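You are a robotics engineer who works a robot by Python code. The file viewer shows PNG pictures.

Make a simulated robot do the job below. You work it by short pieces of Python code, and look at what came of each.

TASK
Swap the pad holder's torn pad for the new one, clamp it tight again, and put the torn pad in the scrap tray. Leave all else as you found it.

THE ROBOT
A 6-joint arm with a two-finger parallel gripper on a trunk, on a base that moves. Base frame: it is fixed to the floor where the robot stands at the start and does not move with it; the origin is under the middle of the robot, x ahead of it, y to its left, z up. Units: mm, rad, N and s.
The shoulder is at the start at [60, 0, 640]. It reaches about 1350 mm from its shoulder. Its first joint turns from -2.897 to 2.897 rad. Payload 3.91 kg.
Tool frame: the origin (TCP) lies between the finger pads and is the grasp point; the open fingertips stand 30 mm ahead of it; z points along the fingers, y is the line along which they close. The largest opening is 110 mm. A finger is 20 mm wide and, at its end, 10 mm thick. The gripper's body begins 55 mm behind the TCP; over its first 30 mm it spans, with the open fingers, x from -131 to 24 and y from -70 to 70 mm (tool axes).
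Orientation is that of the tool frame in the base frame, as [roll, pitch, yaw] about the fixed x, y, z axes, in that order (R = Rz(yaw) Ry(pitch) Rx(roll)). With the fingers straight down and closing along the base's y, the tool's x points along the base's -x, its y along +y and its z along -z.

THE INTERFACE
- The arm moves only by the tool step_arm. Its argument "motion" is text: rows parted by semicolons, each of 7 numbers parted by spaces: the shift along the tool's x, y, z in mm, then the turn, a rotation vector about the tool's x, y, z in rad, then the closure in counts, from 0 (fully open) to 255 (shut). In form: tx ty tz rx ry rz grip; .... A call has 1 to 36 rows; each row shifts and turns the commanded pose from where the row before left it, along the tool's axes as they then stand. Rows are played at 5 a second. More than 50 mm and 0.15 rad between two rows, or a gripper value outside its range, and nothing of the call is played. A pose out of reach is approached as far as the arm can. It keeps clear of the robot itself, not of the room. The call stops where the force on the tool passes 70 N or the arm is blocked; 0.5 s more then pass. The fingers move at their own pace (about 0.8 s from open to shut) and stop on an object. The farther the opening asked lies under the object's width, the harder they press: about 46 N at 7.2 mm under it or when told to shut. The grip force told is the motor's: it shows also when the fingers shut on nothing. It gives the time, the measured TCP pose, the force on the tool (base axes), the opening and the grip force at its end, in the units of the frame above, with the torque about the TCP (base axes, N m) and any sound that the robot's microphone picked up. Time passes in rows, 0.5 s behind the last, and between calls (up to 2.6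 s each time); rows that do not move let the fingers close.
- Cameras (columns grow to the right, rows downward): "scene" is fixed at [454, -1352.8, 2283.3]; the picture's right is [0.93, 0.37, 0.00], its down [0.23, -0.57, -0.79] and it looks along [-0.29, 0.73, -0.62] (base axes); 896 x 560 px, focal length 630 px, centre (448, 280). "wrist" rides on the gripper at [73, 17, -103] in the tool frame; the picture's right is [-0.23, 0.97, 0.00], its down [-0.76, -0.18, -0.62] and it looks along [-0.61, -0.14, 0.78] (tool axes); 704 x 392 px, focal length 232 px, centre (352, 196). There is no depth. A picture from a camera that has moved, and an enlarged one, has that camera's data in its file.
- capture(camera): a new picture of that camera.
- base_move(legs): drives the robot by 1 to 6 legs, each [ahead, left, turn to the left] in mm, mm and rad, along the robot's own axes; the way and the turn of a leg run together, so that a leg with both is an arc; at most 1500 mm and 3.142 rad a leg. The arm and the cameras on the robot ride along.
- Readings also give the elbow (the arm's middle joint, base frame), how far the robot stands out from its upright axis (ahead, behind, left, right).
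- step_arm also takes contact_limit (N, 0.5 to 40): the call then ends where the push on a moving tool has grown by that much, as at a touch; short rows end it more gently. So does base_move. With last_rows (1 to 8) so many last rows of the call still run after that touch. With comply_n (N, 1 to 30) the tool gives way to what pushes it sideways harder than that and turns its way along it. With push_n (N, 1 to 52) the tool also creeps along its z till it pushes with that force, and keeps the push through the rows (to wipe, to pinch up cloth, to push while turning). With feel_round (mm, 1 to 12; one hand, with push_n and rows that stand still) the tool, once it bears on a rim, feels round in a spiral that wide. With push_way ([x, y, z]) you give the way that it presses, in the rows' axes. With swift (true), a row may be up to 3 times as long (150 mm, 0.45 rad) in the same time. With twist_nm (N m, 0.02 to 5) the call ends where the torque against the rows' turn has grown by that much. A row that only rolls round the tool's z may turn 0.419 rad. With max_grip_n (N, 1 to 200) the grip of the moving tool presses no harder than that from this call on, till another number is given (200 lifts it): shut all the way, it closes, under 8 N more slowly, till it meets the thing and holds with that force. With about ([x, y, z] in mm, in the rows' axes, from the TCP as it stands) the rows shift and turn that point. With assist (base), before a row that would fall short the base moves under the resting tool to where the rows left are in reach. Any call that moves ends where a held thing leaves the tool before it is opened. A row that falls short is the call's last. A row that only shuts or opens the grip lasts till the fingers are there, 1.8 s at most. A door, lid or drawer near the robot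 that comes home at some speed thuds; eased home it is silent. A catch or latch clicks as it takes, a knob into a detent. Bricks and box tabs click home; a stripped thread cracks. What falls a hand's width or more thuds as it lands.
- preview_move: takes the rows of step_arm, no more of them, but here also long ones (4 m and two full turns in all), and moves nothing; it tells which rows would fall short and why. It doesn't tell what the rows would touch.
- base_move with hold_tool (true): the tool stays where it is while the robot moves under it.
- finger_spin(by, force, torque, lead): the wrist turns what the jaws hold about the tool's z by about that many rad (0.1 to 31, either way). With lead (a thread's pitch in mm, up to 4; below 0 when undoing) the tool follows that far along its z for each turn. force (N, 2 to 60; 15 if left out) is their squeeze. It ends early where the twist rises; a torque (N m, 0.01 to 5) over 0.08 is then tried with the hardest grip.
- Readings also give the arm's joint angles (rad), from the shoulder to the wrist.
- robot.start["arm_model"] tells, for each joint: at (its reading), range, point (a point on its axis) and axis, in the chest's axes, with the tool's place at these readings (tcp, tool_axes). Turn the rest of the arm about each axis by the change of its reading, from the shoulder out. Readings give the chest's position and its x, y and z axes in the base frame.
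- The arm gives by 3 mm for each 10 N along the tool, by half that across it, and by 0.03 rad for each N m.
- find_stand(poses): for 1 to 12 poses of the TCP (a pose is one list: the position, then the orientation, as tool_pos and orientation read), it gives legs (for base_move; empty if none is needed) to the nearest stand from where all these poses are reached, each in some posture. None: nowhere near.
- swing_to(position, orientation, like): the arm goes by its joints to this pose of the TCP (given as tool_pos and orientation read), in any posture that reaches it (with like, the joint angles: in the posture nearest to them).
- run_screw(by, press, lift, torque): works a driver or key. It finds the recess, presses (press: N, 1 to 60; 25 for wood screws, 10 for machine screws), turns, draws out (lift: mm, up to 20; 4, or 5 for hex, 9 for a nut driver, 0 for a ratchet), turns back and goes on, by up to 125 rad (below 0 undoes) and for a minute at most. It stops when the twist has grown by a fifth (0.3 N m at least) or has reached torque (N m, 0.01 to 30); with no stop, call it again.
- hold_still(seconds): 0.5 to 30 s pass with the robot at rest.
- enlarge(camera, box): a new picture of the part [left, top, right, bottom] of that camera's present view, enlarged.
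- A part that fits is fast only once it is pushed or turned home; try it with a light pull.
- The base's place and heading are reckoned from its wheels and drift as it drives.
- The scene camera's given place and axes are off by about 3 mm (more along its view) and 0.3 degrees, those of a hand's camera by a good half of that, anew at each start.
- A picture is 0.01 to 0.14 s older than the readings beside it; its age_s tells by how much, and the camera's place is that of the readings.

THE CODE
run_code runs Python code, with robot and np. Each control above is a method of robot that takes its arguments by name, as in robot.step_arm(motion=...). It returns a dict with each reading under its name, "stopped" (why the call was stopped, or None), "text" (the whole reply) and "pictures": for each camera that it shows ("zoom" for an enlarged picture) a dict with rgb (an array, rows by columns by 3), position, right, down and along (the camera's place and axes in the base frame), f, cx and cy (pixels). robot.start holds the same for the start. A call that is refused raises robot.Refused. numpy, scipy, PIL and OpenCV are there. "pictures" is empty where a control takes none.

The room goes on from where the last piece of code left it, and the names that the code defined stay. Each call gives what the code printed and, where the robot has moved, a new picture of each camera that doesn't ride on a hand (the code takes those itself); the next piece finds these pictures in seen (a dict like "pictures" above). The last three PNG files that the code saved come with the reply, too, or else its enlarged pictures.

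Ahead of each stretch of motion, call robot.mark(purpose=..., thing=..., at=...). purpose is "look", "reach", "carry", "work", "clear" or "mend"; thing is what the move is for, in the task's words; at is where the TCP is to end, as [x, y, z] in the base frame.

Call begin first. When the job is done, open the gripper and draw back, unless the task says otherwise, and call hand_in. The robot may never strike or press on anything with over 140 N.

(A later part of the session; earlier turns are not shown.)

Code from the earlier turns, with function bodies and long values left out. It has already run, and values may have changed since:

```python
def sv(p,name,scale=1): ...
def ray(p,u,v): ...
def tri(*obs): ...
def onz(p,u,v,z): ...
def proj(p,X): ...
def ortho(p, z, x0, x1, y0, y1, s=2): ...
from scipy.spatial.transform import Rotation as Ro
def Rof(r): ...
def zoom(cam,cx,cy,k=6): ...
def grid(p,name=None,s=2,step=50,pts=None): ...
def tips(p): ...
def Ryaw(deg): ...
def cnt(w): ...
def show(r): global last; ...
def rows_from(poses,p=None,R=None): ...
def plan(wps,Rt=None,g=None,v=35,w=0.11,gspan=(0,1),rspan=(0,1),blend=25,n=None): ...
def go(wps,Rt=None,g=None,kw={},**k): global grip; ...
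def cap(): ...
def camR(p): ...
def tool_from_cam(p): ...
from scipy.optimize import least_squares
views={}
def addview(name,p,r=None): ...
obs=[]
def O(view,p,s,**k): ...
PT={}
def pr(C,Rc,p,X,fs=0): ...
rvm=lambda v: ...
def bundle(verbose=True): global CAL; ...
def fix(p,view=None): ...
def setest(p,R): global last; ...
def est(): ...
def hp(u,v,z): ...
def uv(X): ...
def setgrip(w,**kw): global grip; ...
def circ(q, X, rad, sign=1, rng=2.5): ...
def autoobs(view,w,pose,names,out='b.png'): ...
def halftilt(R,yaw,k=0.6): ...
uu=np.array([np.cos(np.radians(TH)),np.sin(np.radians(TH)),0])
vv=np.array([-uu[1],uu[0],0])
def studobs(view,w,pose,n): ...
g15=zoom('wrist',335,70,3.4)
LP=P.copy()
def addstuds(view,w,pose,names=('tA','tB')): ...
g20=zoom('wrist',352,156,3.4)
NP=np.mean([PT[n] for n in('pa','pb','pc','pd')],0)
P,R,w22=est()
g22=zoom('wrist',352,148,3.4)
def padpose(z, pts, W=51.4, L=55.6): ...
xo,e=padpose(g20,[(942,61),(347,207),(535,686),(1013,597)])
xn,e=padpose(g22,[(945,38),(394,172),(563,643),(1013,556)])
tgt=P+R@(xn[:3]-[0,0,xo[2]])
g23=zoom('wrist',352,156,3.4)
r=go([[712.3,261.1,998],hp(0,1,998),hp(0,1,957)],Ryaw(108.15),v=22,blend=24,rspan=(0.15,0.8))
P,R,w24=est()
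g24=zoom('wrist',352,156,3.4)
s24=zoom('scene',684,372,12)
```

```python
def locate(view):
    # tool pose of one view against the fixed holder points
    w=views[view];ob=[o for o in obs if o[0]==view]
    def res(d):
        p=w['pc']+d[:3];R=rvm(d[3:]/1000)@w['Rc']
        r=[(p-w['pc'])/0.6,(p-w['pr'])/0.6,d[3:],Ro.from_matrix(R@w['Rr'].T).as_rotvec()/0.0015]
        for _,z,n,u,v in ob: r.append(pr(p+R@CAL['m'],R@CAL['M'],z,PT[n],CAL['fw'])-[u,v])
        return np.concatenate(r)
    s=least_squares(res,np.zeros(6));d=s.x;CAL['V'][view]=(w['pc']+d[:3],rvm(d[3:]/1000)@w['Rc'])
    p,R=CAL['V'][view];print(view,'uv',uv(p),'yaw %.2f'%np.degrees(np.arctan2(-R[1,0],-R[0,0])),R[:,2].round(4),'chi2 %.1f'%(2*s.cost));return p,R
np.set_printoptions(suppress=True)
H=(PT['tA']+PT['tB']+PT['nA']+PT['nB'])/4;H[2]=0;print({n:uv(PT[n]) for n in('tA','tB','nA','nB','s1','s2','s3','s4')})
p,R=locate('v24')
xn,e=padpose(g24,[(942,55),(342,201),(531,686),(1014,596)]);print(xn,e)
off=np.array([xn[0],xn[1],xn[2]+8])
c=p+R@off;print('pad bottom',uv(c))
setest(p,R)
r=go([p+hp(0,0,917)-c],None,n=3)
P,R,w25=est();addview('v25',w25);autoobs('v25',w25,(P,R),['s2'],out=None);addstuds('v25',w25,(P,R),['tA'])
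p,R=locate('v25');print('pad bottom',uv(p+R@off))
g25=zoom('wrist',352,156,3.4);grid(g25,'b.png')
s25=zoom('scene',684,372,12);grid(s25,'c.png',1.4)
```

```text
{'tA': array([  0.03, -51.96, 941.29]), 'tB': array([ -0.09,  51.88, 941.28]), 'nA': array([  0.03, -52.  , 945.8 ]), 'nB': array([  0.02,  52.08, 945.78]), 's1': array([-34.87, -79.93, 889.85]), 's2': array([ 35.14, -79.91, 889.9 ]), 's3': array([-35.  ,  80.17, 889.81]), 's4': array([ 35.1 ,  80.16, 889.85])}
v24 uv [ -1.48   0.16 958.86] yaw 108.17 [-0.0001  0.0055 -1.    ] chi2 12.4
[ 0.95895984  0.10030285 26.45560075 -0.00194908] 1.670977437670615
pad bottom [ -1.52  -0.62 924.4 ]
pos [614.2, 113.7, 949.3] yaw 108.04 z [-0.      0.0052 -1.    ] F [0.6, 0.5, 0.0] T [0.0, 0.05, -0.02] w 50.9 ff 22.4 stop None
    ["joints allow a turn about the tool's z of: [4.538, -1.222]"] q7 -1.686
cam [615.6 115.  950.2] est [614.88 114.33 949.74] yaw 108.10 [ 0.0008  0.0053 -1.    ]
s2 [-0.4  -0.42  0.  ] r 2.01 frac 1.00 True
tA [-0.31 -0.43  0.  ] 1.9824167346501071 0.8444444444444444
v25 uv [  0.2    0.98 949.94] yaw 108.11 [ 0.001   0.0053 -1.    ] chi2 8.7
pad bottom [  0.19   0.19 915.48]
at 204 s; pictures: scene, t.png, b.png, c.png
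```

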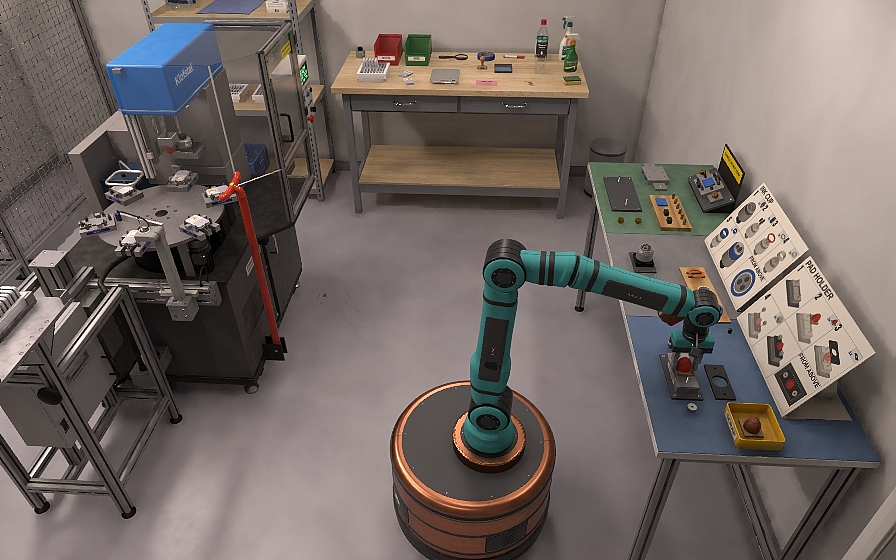

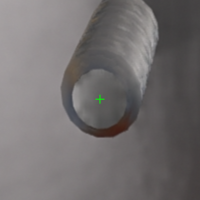

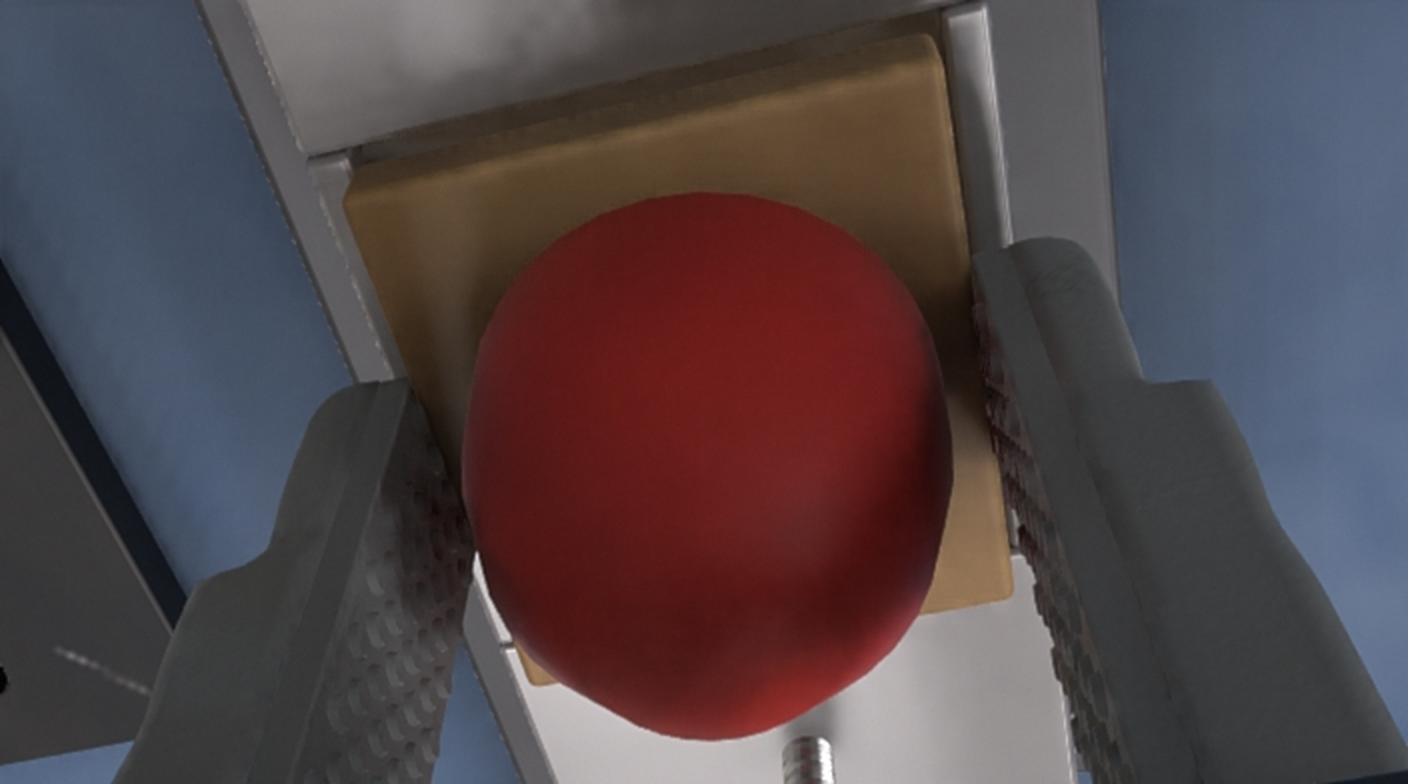

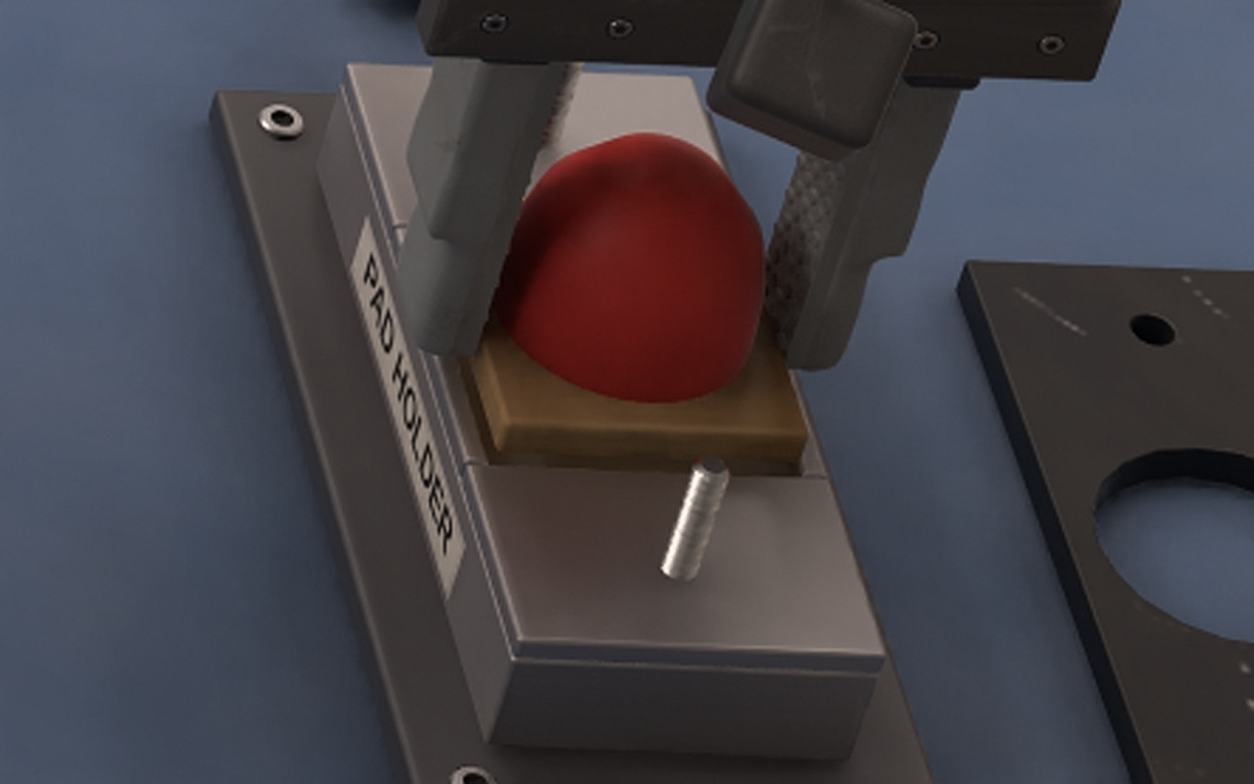

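```python
setest(p,R)
t=p-0.3*vv-0.1*uu
r=show(robot.step_arm(motion=rows_from([(t-[0,0,dz],R,255) for dz in (0.5,2.5,4.5,6,7.5)]),contact_limit=4))
P,R,w26=est();addview('v26',w26);autoobs('v26',w26,(P,R),['s2'],out=None);addstuds('v26',w26,(P,R),['tA'])
p,R=locate('v26');print('pad bottom',uv(p+R@off))
g26=zoom('wrist',352,156,3.4);grid(g26,'b.png')
s26=zoom('scene',684,372,14);grid(s26,'c.png',1.4)
```

```text
pos [615.4, 114.7, 944.5] yaw 108.04 z [-0.0012  0.0049 -1.    ] F [0.0, -0.3, -0.4] T [-0.04, 0.02, -0.04] w 50.9 ff 22.2 stop stopped in row 5: the force on the tool changed by as much as was asked; the commanded pose now lies on the row's line, as far along as the tool got
    ["joints allow a turn about the tool's z of: [4.538, -1.222]", "stopped in row 5: the force on the tool changed by as much as was asked; the commanded pose now lies on the row's line, as far along as the tool got"] q7 -1.688
cam [616.6 113.3 944.8] est [615.98 114.01 944.67] yaw 108.12 [-0.0019  0.0037 -1.    ]
s2 [ 0.15 -0.22  0.  ] r 2.00 frac 1.00 True
tA [ 0.34 -0.16  0.  ] 1.9478487900790773 0.5777777777777777
v26 uv [  0.51   0.3  944.82] yaw 108.13 [-0.0016  0.0038 -1.    ] chi2 10.1
pad bottom [  0.39  -0.51 910.36]
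at 206 s; pictures: scene, t.png, b.png, c.png
```

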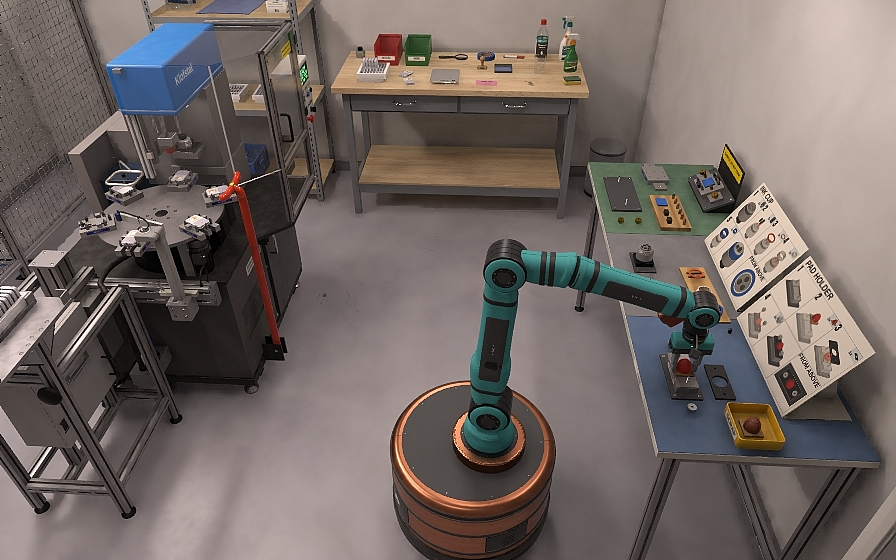

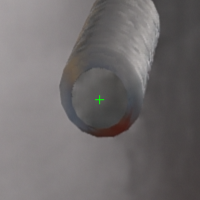

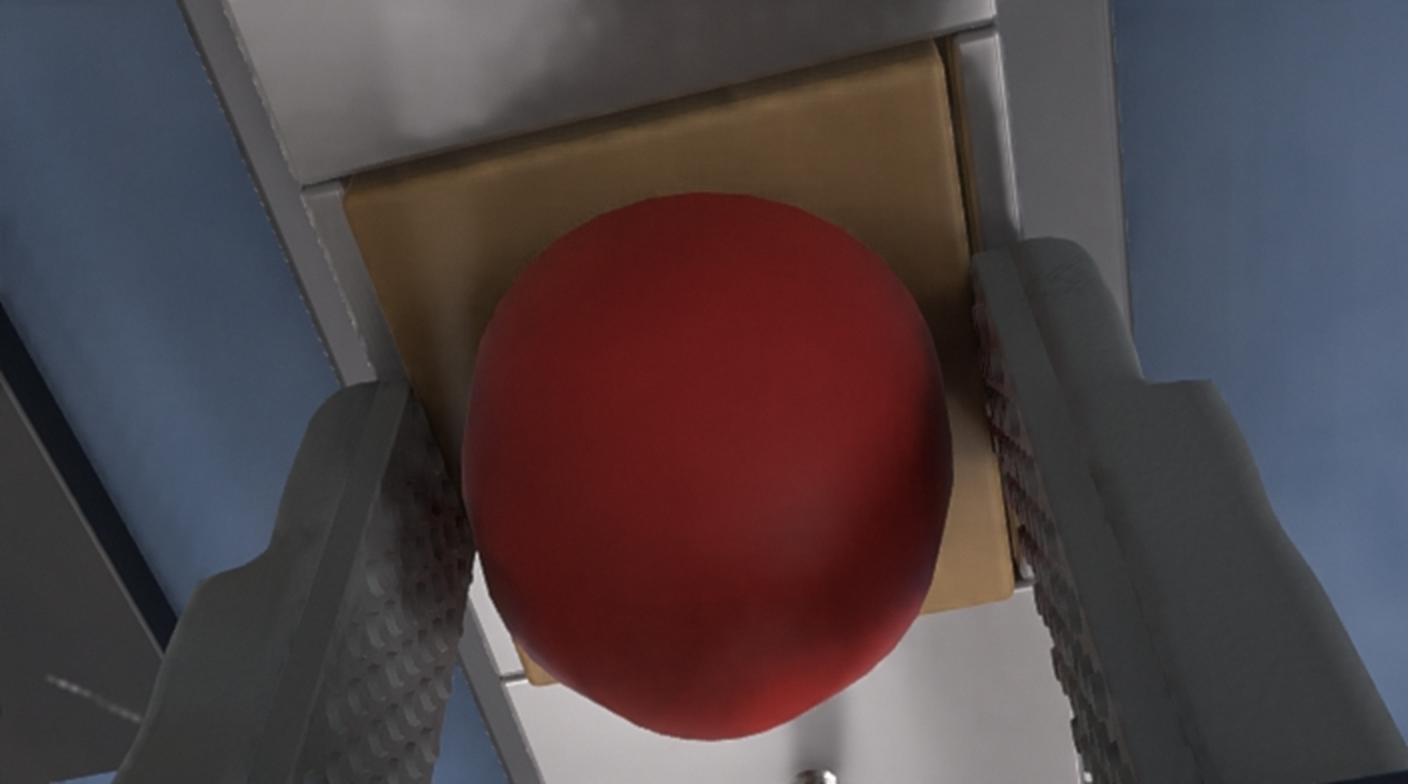

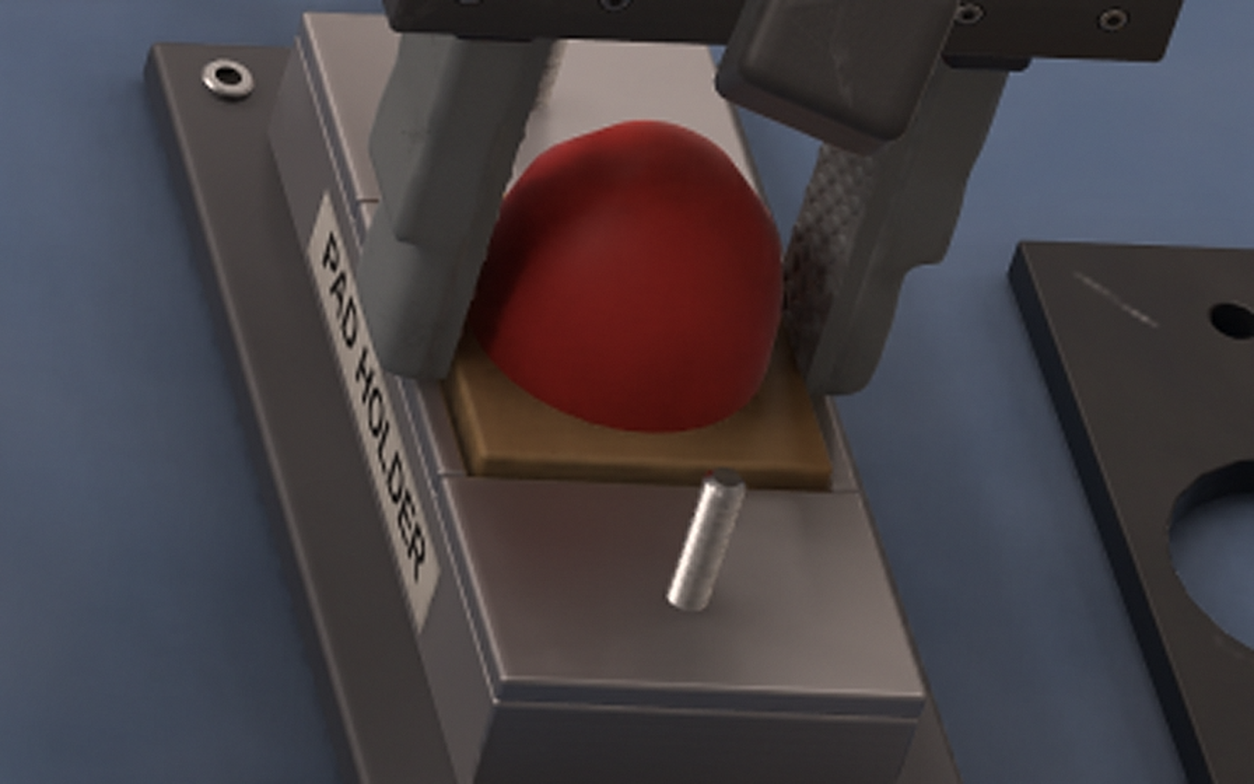

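```python
robot.mark(purpose='clear',thing='new pad',at=[p[0],p[1],1005])
setgrip(67);setest(p,R)
g27=zoom('wrist',352,156,3.4);grid(g27,'a.png')
robot.mark(purpose='reach',thing='clamp plate',at=[LP[0],LP[1],911])
r=go([[p[0],p[1],1008],[LP[0],LP[1],1008],[LP[0],LP[1],922]],Ryaw(108.1),v=26,blend=20)
P,R,w28=est()
g28=zoom('wrist',335,70,3.4);grid(g28,'b.png',pts=[np.array(x)/2 for x in [(184,266),(1023,19),(657,407)]])
s28=zoom('scene',700,372,8);grid(s28,'c.png',1.5)
```

```text
pos [615.4, 114.7, 944.3] yaw 108.09 z [-0.004   0.0039 -1.    ] F [0.2, 0.4, 0.2] T [0.02, -0.01, 0.01] w 67.1 ff 0.1 stop None
    ['mean force: [0.23, -0.01, 0.22]', "joints allow a turn about the tool's z of: [4.538, -1.222]"] q7 -1.686
pos [723.9, 133.4, 924.0] yaw 108.09 z [ 0.0056 -0.0024 -1.    ] F [0.8, 0.9, 0.1] T [0.0, -0.03, -0.01] w 67.1 ff 0.1 stop None
    ["joints allow a turn about the tool's z of: [4.712, -1.222]"] q7 -1.686
cam [725.3 133.  923.7] est [724.58 133.19 923.84] yaw 108.12 [ 0.0047 -0.0017 -1.    ]
at 210 s; pictures: scene, a.png, b.png, c.png
```

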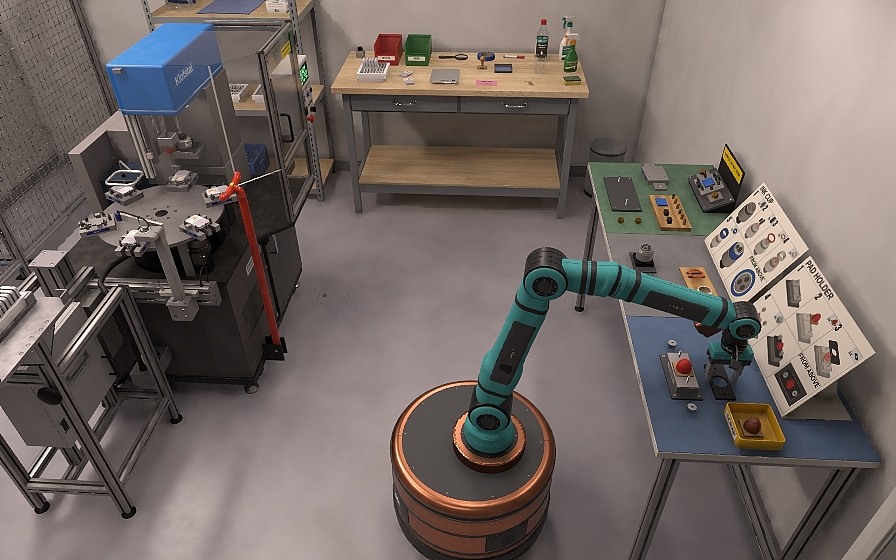

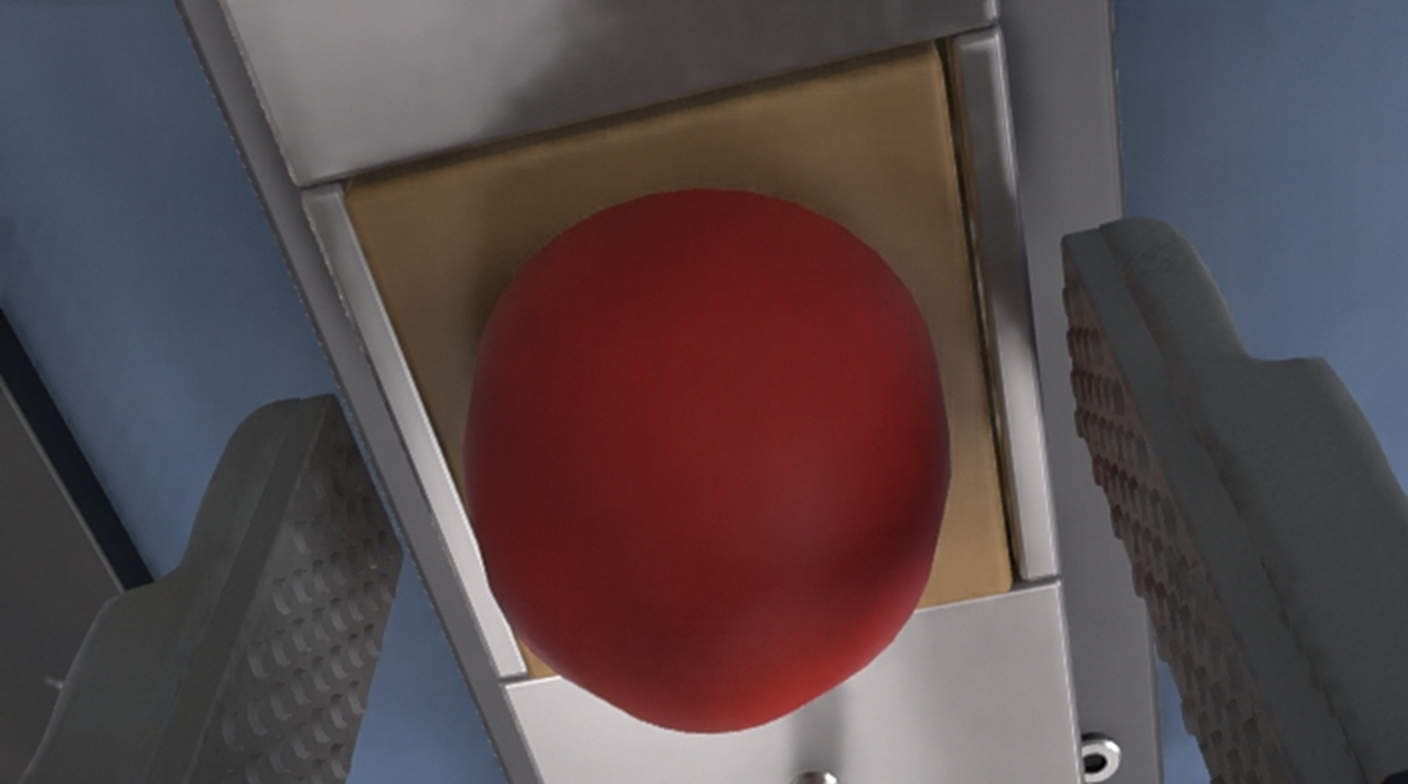

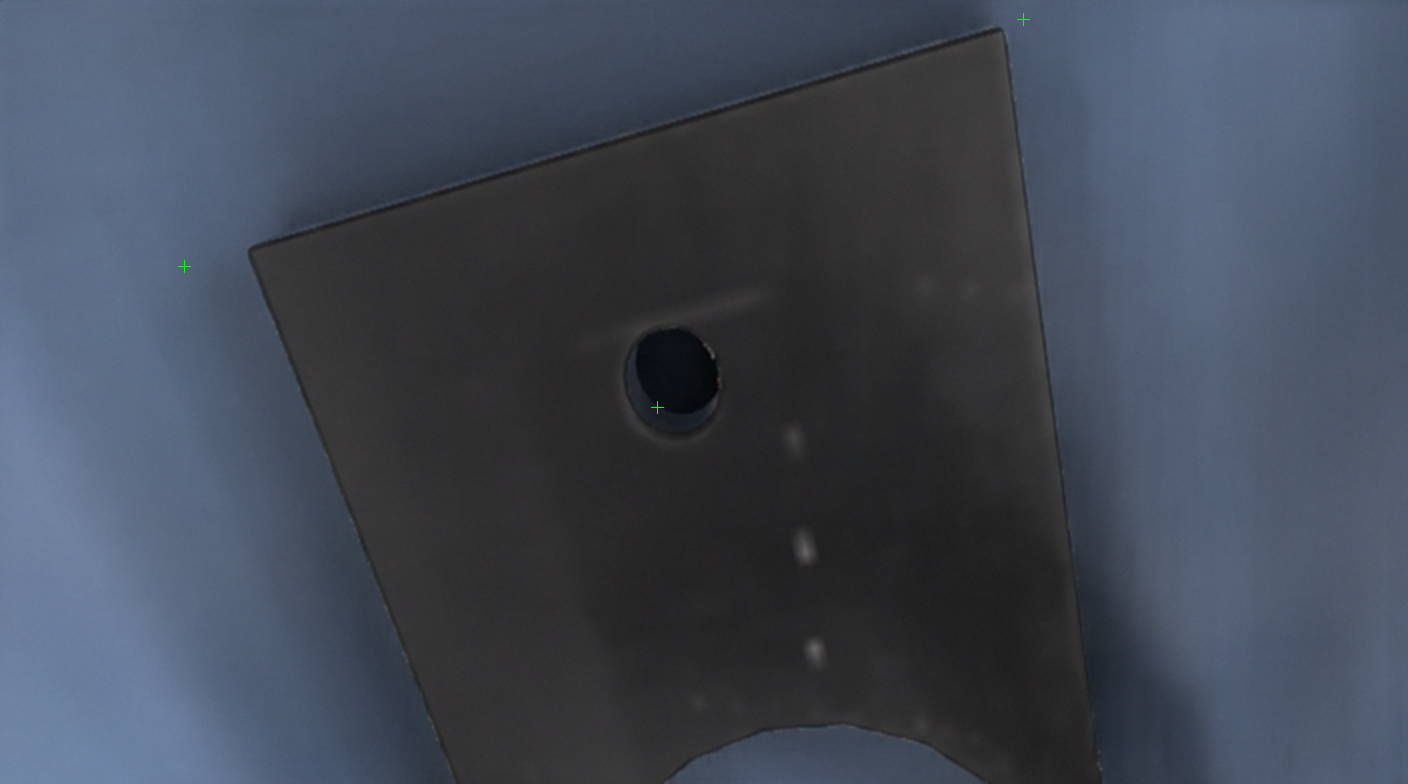

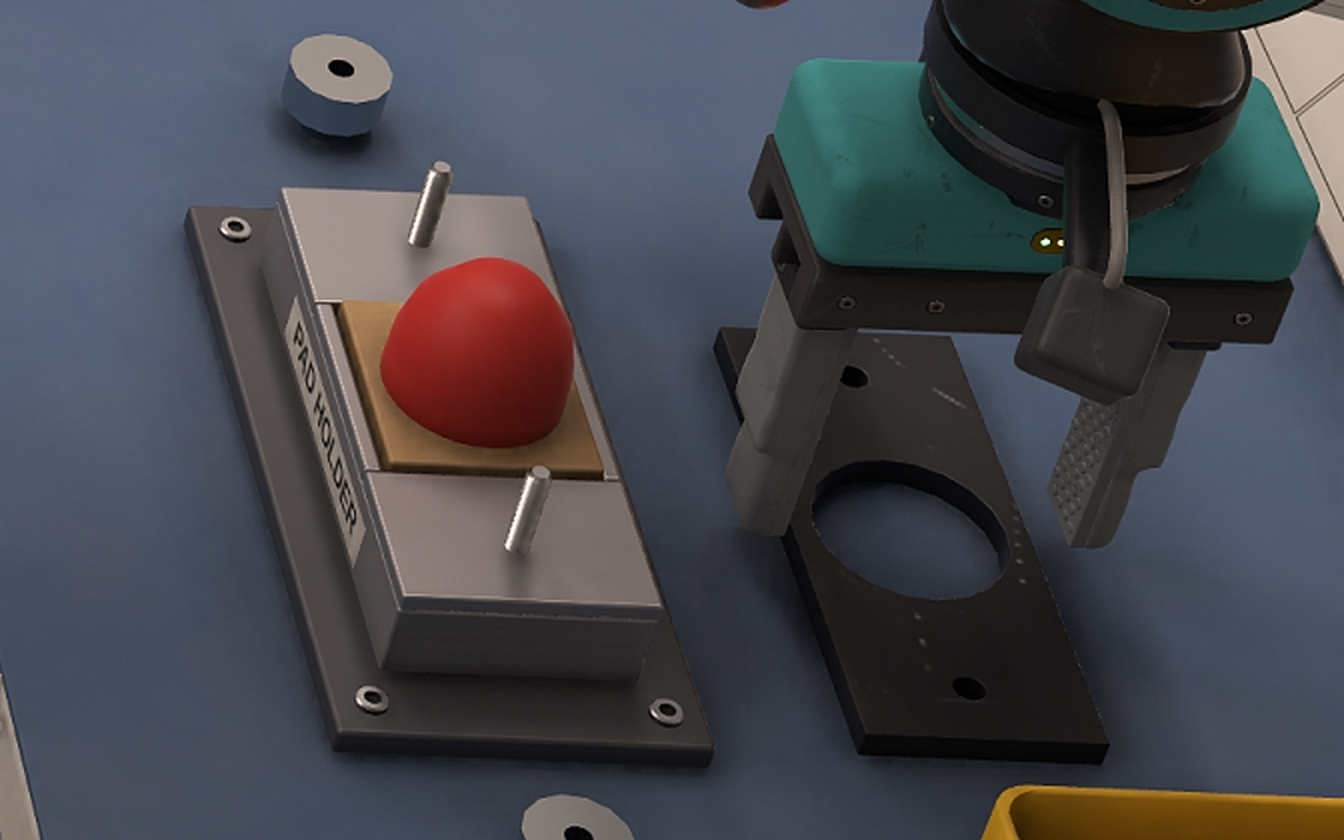

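```python
def toolcam(z):
    q=dict(z);M=CAL['M'];q.update(position=CAL['m'],right=M[:,0],down=M[:,1],along=M[:,2],f=z['f']*(1+CAL['fw']));return q
def onz2(p,u,v,z):
    o,d=ray(p,u,v);return o+d*(z-o[2])/d[2]
ref=[(184,266),(1023,19),(657,407),(801,587),(812,697)]
MOD=np.array([onz2(toolcam(g15),u/2,v/2,22.75) for u,v in ref]);print(MOD.round(2))
ctr=np.array([MOD[2,0]-52,0,22.75]);MOD0=MOD-ctr
def platepose(z,pts,Rl=np.eye(3)):
    def res(x):
        X=MOD0@(Rl@rvm([0,0,x[3]])).T+x[:3]
        return (proj(toolcam(z),X)-np.array(pts)/2).ravel()
    s=least_squares(res,[0,0,30,0]);return s.x,np.abs(s.fun).max()
x,e=platepose(g28,[(247,252),(1003,29),(672,380),(804,547),(815,652)],R.T@Ryaw(108.12));print(x,e)
c=P+R@x[:3];print(c)
setest(P,R)
r=go([c+[0,0,28],c+[0,0,24.2]],halftilt(R,108.1,0.5),v=6,blend=3)
P,R,w29=est()
g29=zoom('wrist',335,70,3.4);grid(g29,'b.png',pts=[np.array(x)/2 for x in ref])
grid(zoom('scene',722,380,12),'c.png',1.2)
```

```text
[[ 68.41 -29.26  22.75]
 [ 68.59  28.7   22.75]
 [ 52.74  -0.22  22.75]
 [ 38.31   6.97  22.75]
 [ 29.87   5.85  22.75]]
[ 0.02177465  0.00956419 36.38451474 -0.00087804] 0.9942255757154044
[724.74355152 133.10487376 887.45349106]
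pos [724.9, 133.9, 909.8] yaw 108.09 z [ 0.0056 -0.0024 -1.    ] F [0.3, -0.5, 1.7] T [0.01, 0.08, -0.01] w 67.1 ff 0.2 stop None
    ["joints allow a turn about the tool's z of: [4.712, -1.222]"] q7 -1.686
cam [725.4 134.5 910.2] est [725.15 134.21 910.02] yaw 108.11 [ 0.0049 -0.002  -1.    ]
at 211 s; pictures: scene, b.png, c.png
```

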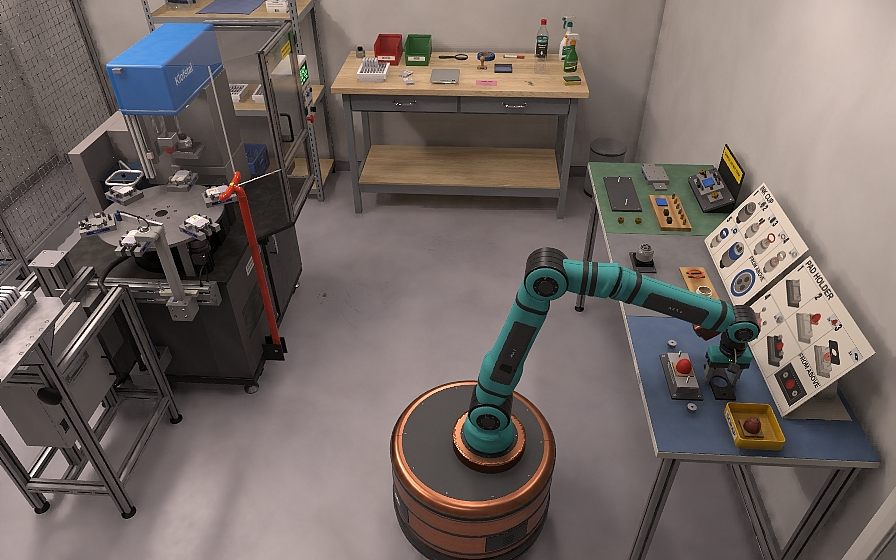

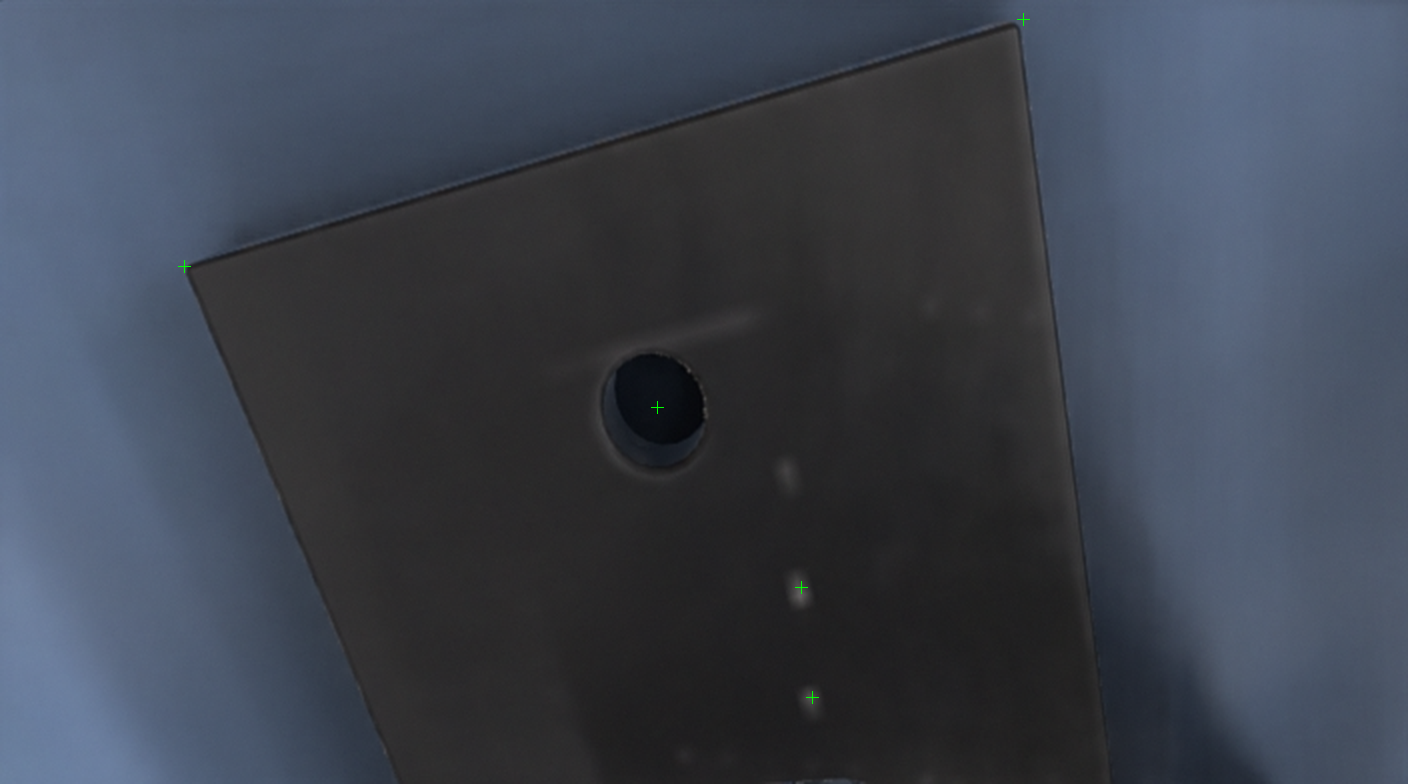

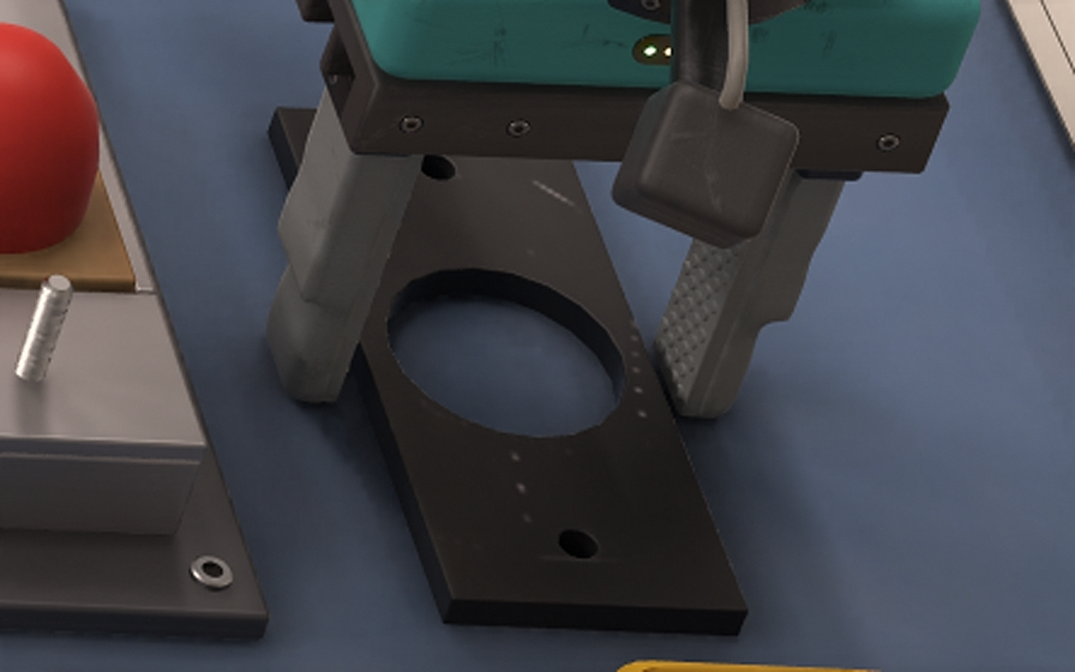

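```python
setest(P,R);grip=255
r=show(robot.step_arm(motion=rows_from([(P+[0,0,1],R,cnt(63)),(P+[0,0,1],R,255)]),max_grip_n=40))
assert 55<r['width']<59
P,R,_=est();setest(P,R)
robot.mark(purpose='carry',thing='clamp plate (back onto the studs)',at=list(hp(0,0.6,949)))
r=go([[P[0],P[1],1008],hp(0.5,0.6,1008),hp(0.5,0.6,980)],None,v=22,blend=20)
P,R,w30=est();addview('v30',w30);autoobs('v30',w30,(P,R),['s2'],out=None)
g30=zoom('wrist',335,70,3.4);grid(g30,'b.png',pts=[np.array(x)/2 for x in ref]+[proj(fix(g30,(P,R)),PT['tA'])])
grid(w30,'a.png')
s30=zoom('scene',686,371,10);grid(s30,'c.png',1.5)
print(uv(P))
```

```text
pos [725.1, 133.6, 910.2] yaw 108.09 z [-0.0006 -0.0033 -1.    ] F [0.5, -0.3, -0.1] T [0.01, 0.01, -0.01] w 57.4 ff 36.6 stop None
    ["joints allow a turn about the tool's z of: [4.712, -1.222]"] q7 -1.686
cam [724.6 134.  909.8] est [724.84 133.82 909.99] yaw 108.18 [-0.001  -0.0023 -1.    ]
pos [614.2, 115.7, 980.7] yaw 108.09 z [-0.0012 -0.0014 -1.    ] F [-1.0, -0.6, -1.8] T [0.0, 0.03, 0.01] w 57.4 ff 36.0 stop None
    ["joints allow a turn about the tool's z of: [4.538, -1.222]"] q7 -1.679
cam [613.7 115.6 981. ] est [613.94 115.65 980.87] yaw 108.15 [-0.0017 -0.0012 -1.    ]
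s2 [-0.27  0.39  0.  ] r 2.00 frac 1.00 True
[ -0.67   2.26 980.87]
at 215 s; pictures: scene, b.png, a.png, c.png
```

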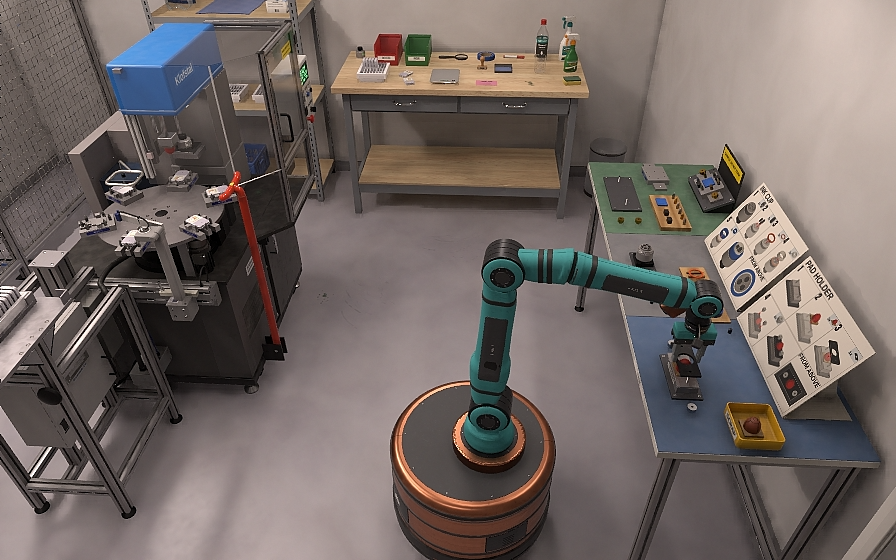

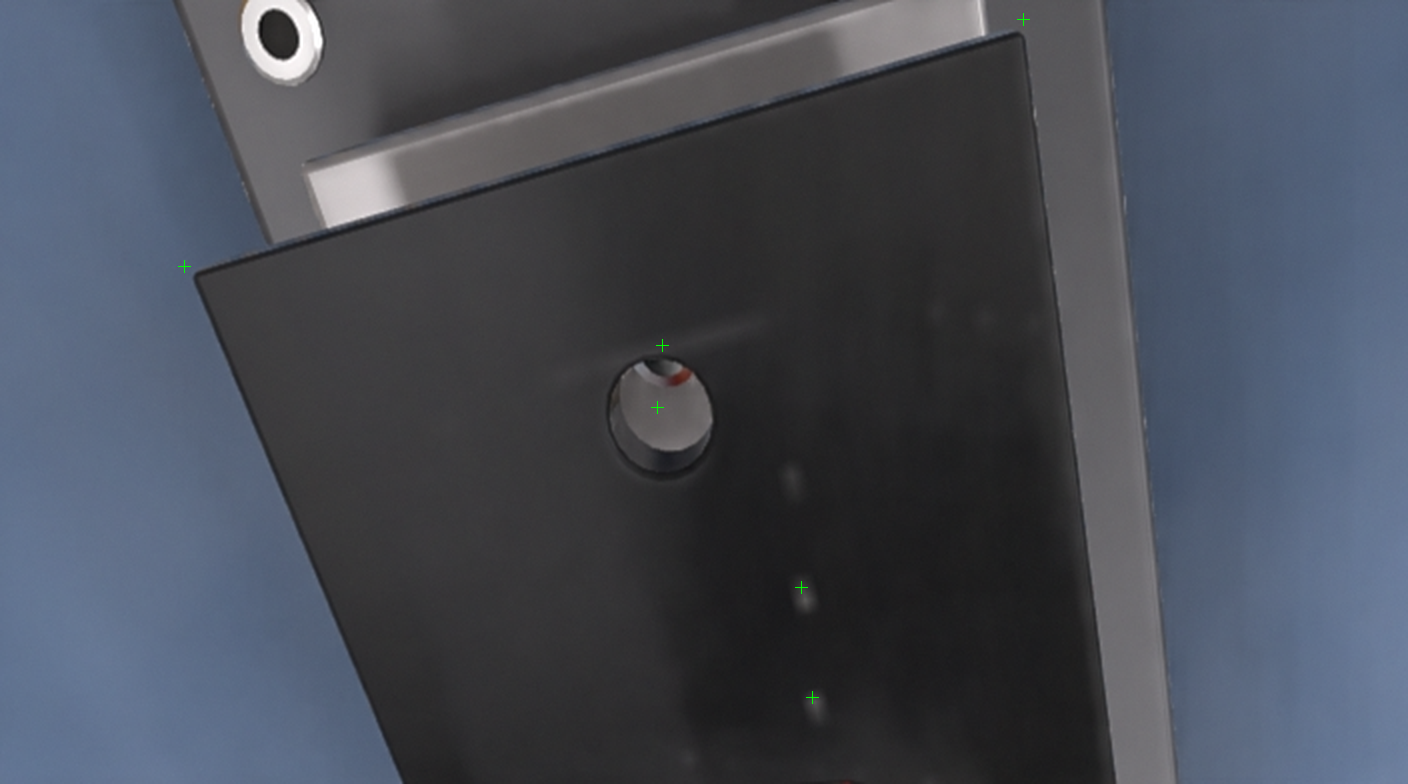

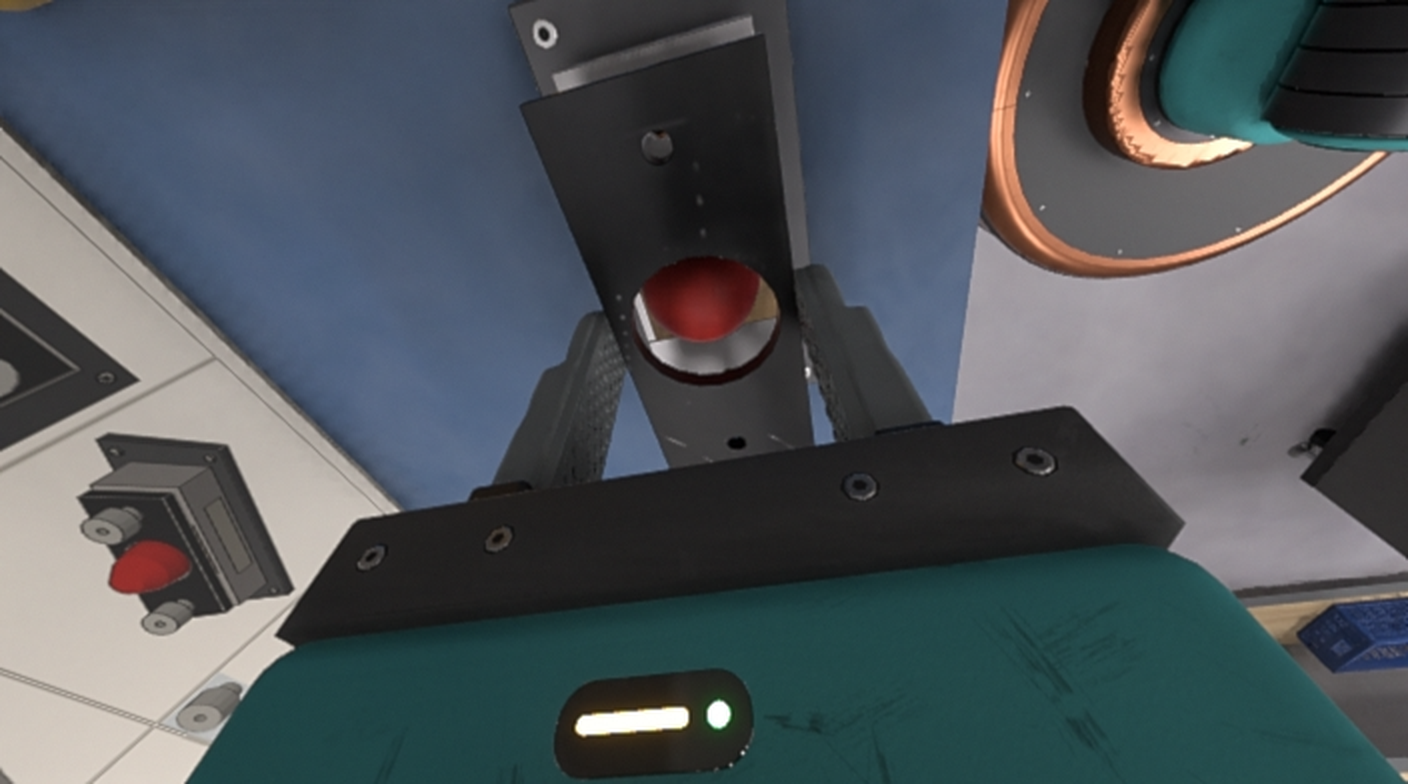

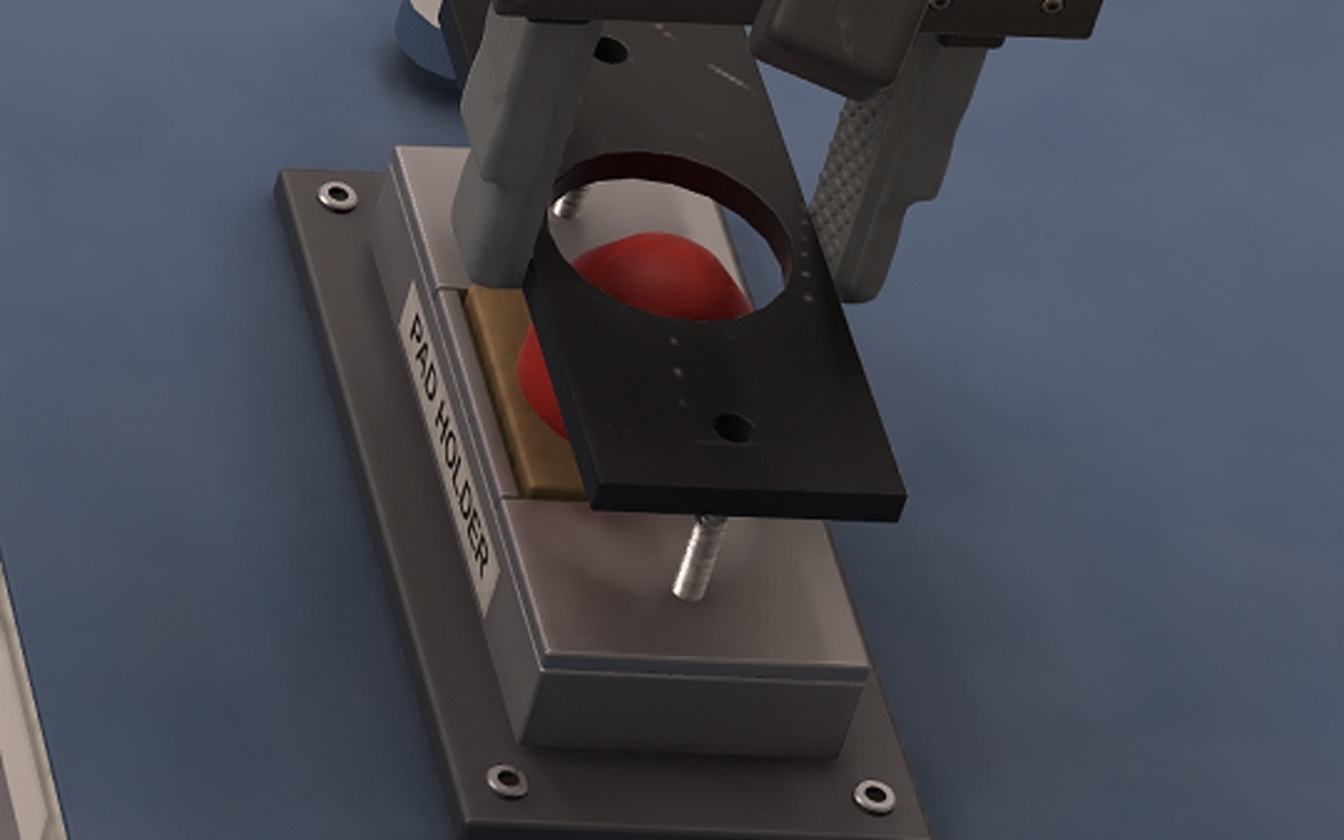

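```python
p,R=locate('v30')
x,e=platepose(g30,[(193,276),(1023,33),(661,416),(804,596),(815,705)]);print(x,e)
hA_t=MOD0[2]+x[:3]+[0,0,8]
print('hole A bottom',uv(p+R@hA_t),'ctr',uv(p+R@(x[:3]+[0,0,8])))
setest(p,R)
t=p+(PT['tA']+[0,0,2.2])-(p+R@hA_t)
r=go([t],None,n=3)
P,R,w31=est();addview('v31',w31);autoobs('v31',w31,(P,R),['s2'],out=None)
p,R=locate('v31');print('hole A bottom',uv(p+R@hA_t))
g31=zoom('wrist',329,73,6);grid(g31,'b.png',pts=[proj(fix(g31,'v31'),PT['tA']),proj(toolcam(g31),hA_t)])
s31=zoom('scene',686,371,10);grid(s31,'c.png',1.5,pts=[proj(fix(s31,'sc'),[*PT[n][:2],(p+R@x[:3])[2]]) for n in('tA','tB')])
```

```text
v30 uv [ -0.56   1.84 980.92] yaw 108.15 [-0.0016 -0.0013 -1.    ] chi2 2.6
[-0.01514744  0.01274679 23.29548266  0.00038349] 0.74651155513925
hole A bottom [ -0.38 -50.17 949.66] ctr [ -0.63   1.83 949.62]
pos [613.9, 114.4, 974.7] yaw 108.09 z [-0.0012 -0.0014 -1.    ] F [-0.2, 0.8, -2.1] T [-0.01, -0.01, -0.04] w 57.4 ff 36.6 stop None
    ["joints allow a turn about the tool's z of: [4.538, -1.222]"] q7 -1.682
cam [615.2 113.8 974.6] est [614.55 114.12 974.66] yaw 108.11 [-0.002  -0.0022 -1.    ]
s2 [-0.88  0.32  0.  ] r 2.00 frac 1.00 True
v31 uv [  0.05   0.08 974.85] yaw 108.11 [-0.0017 -0.0024 -1.    ] chi2 7.9
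hole A bottom [  0.19 -51.96 943.64]
at 216 s; pictures: scene, b.png, c.png
```

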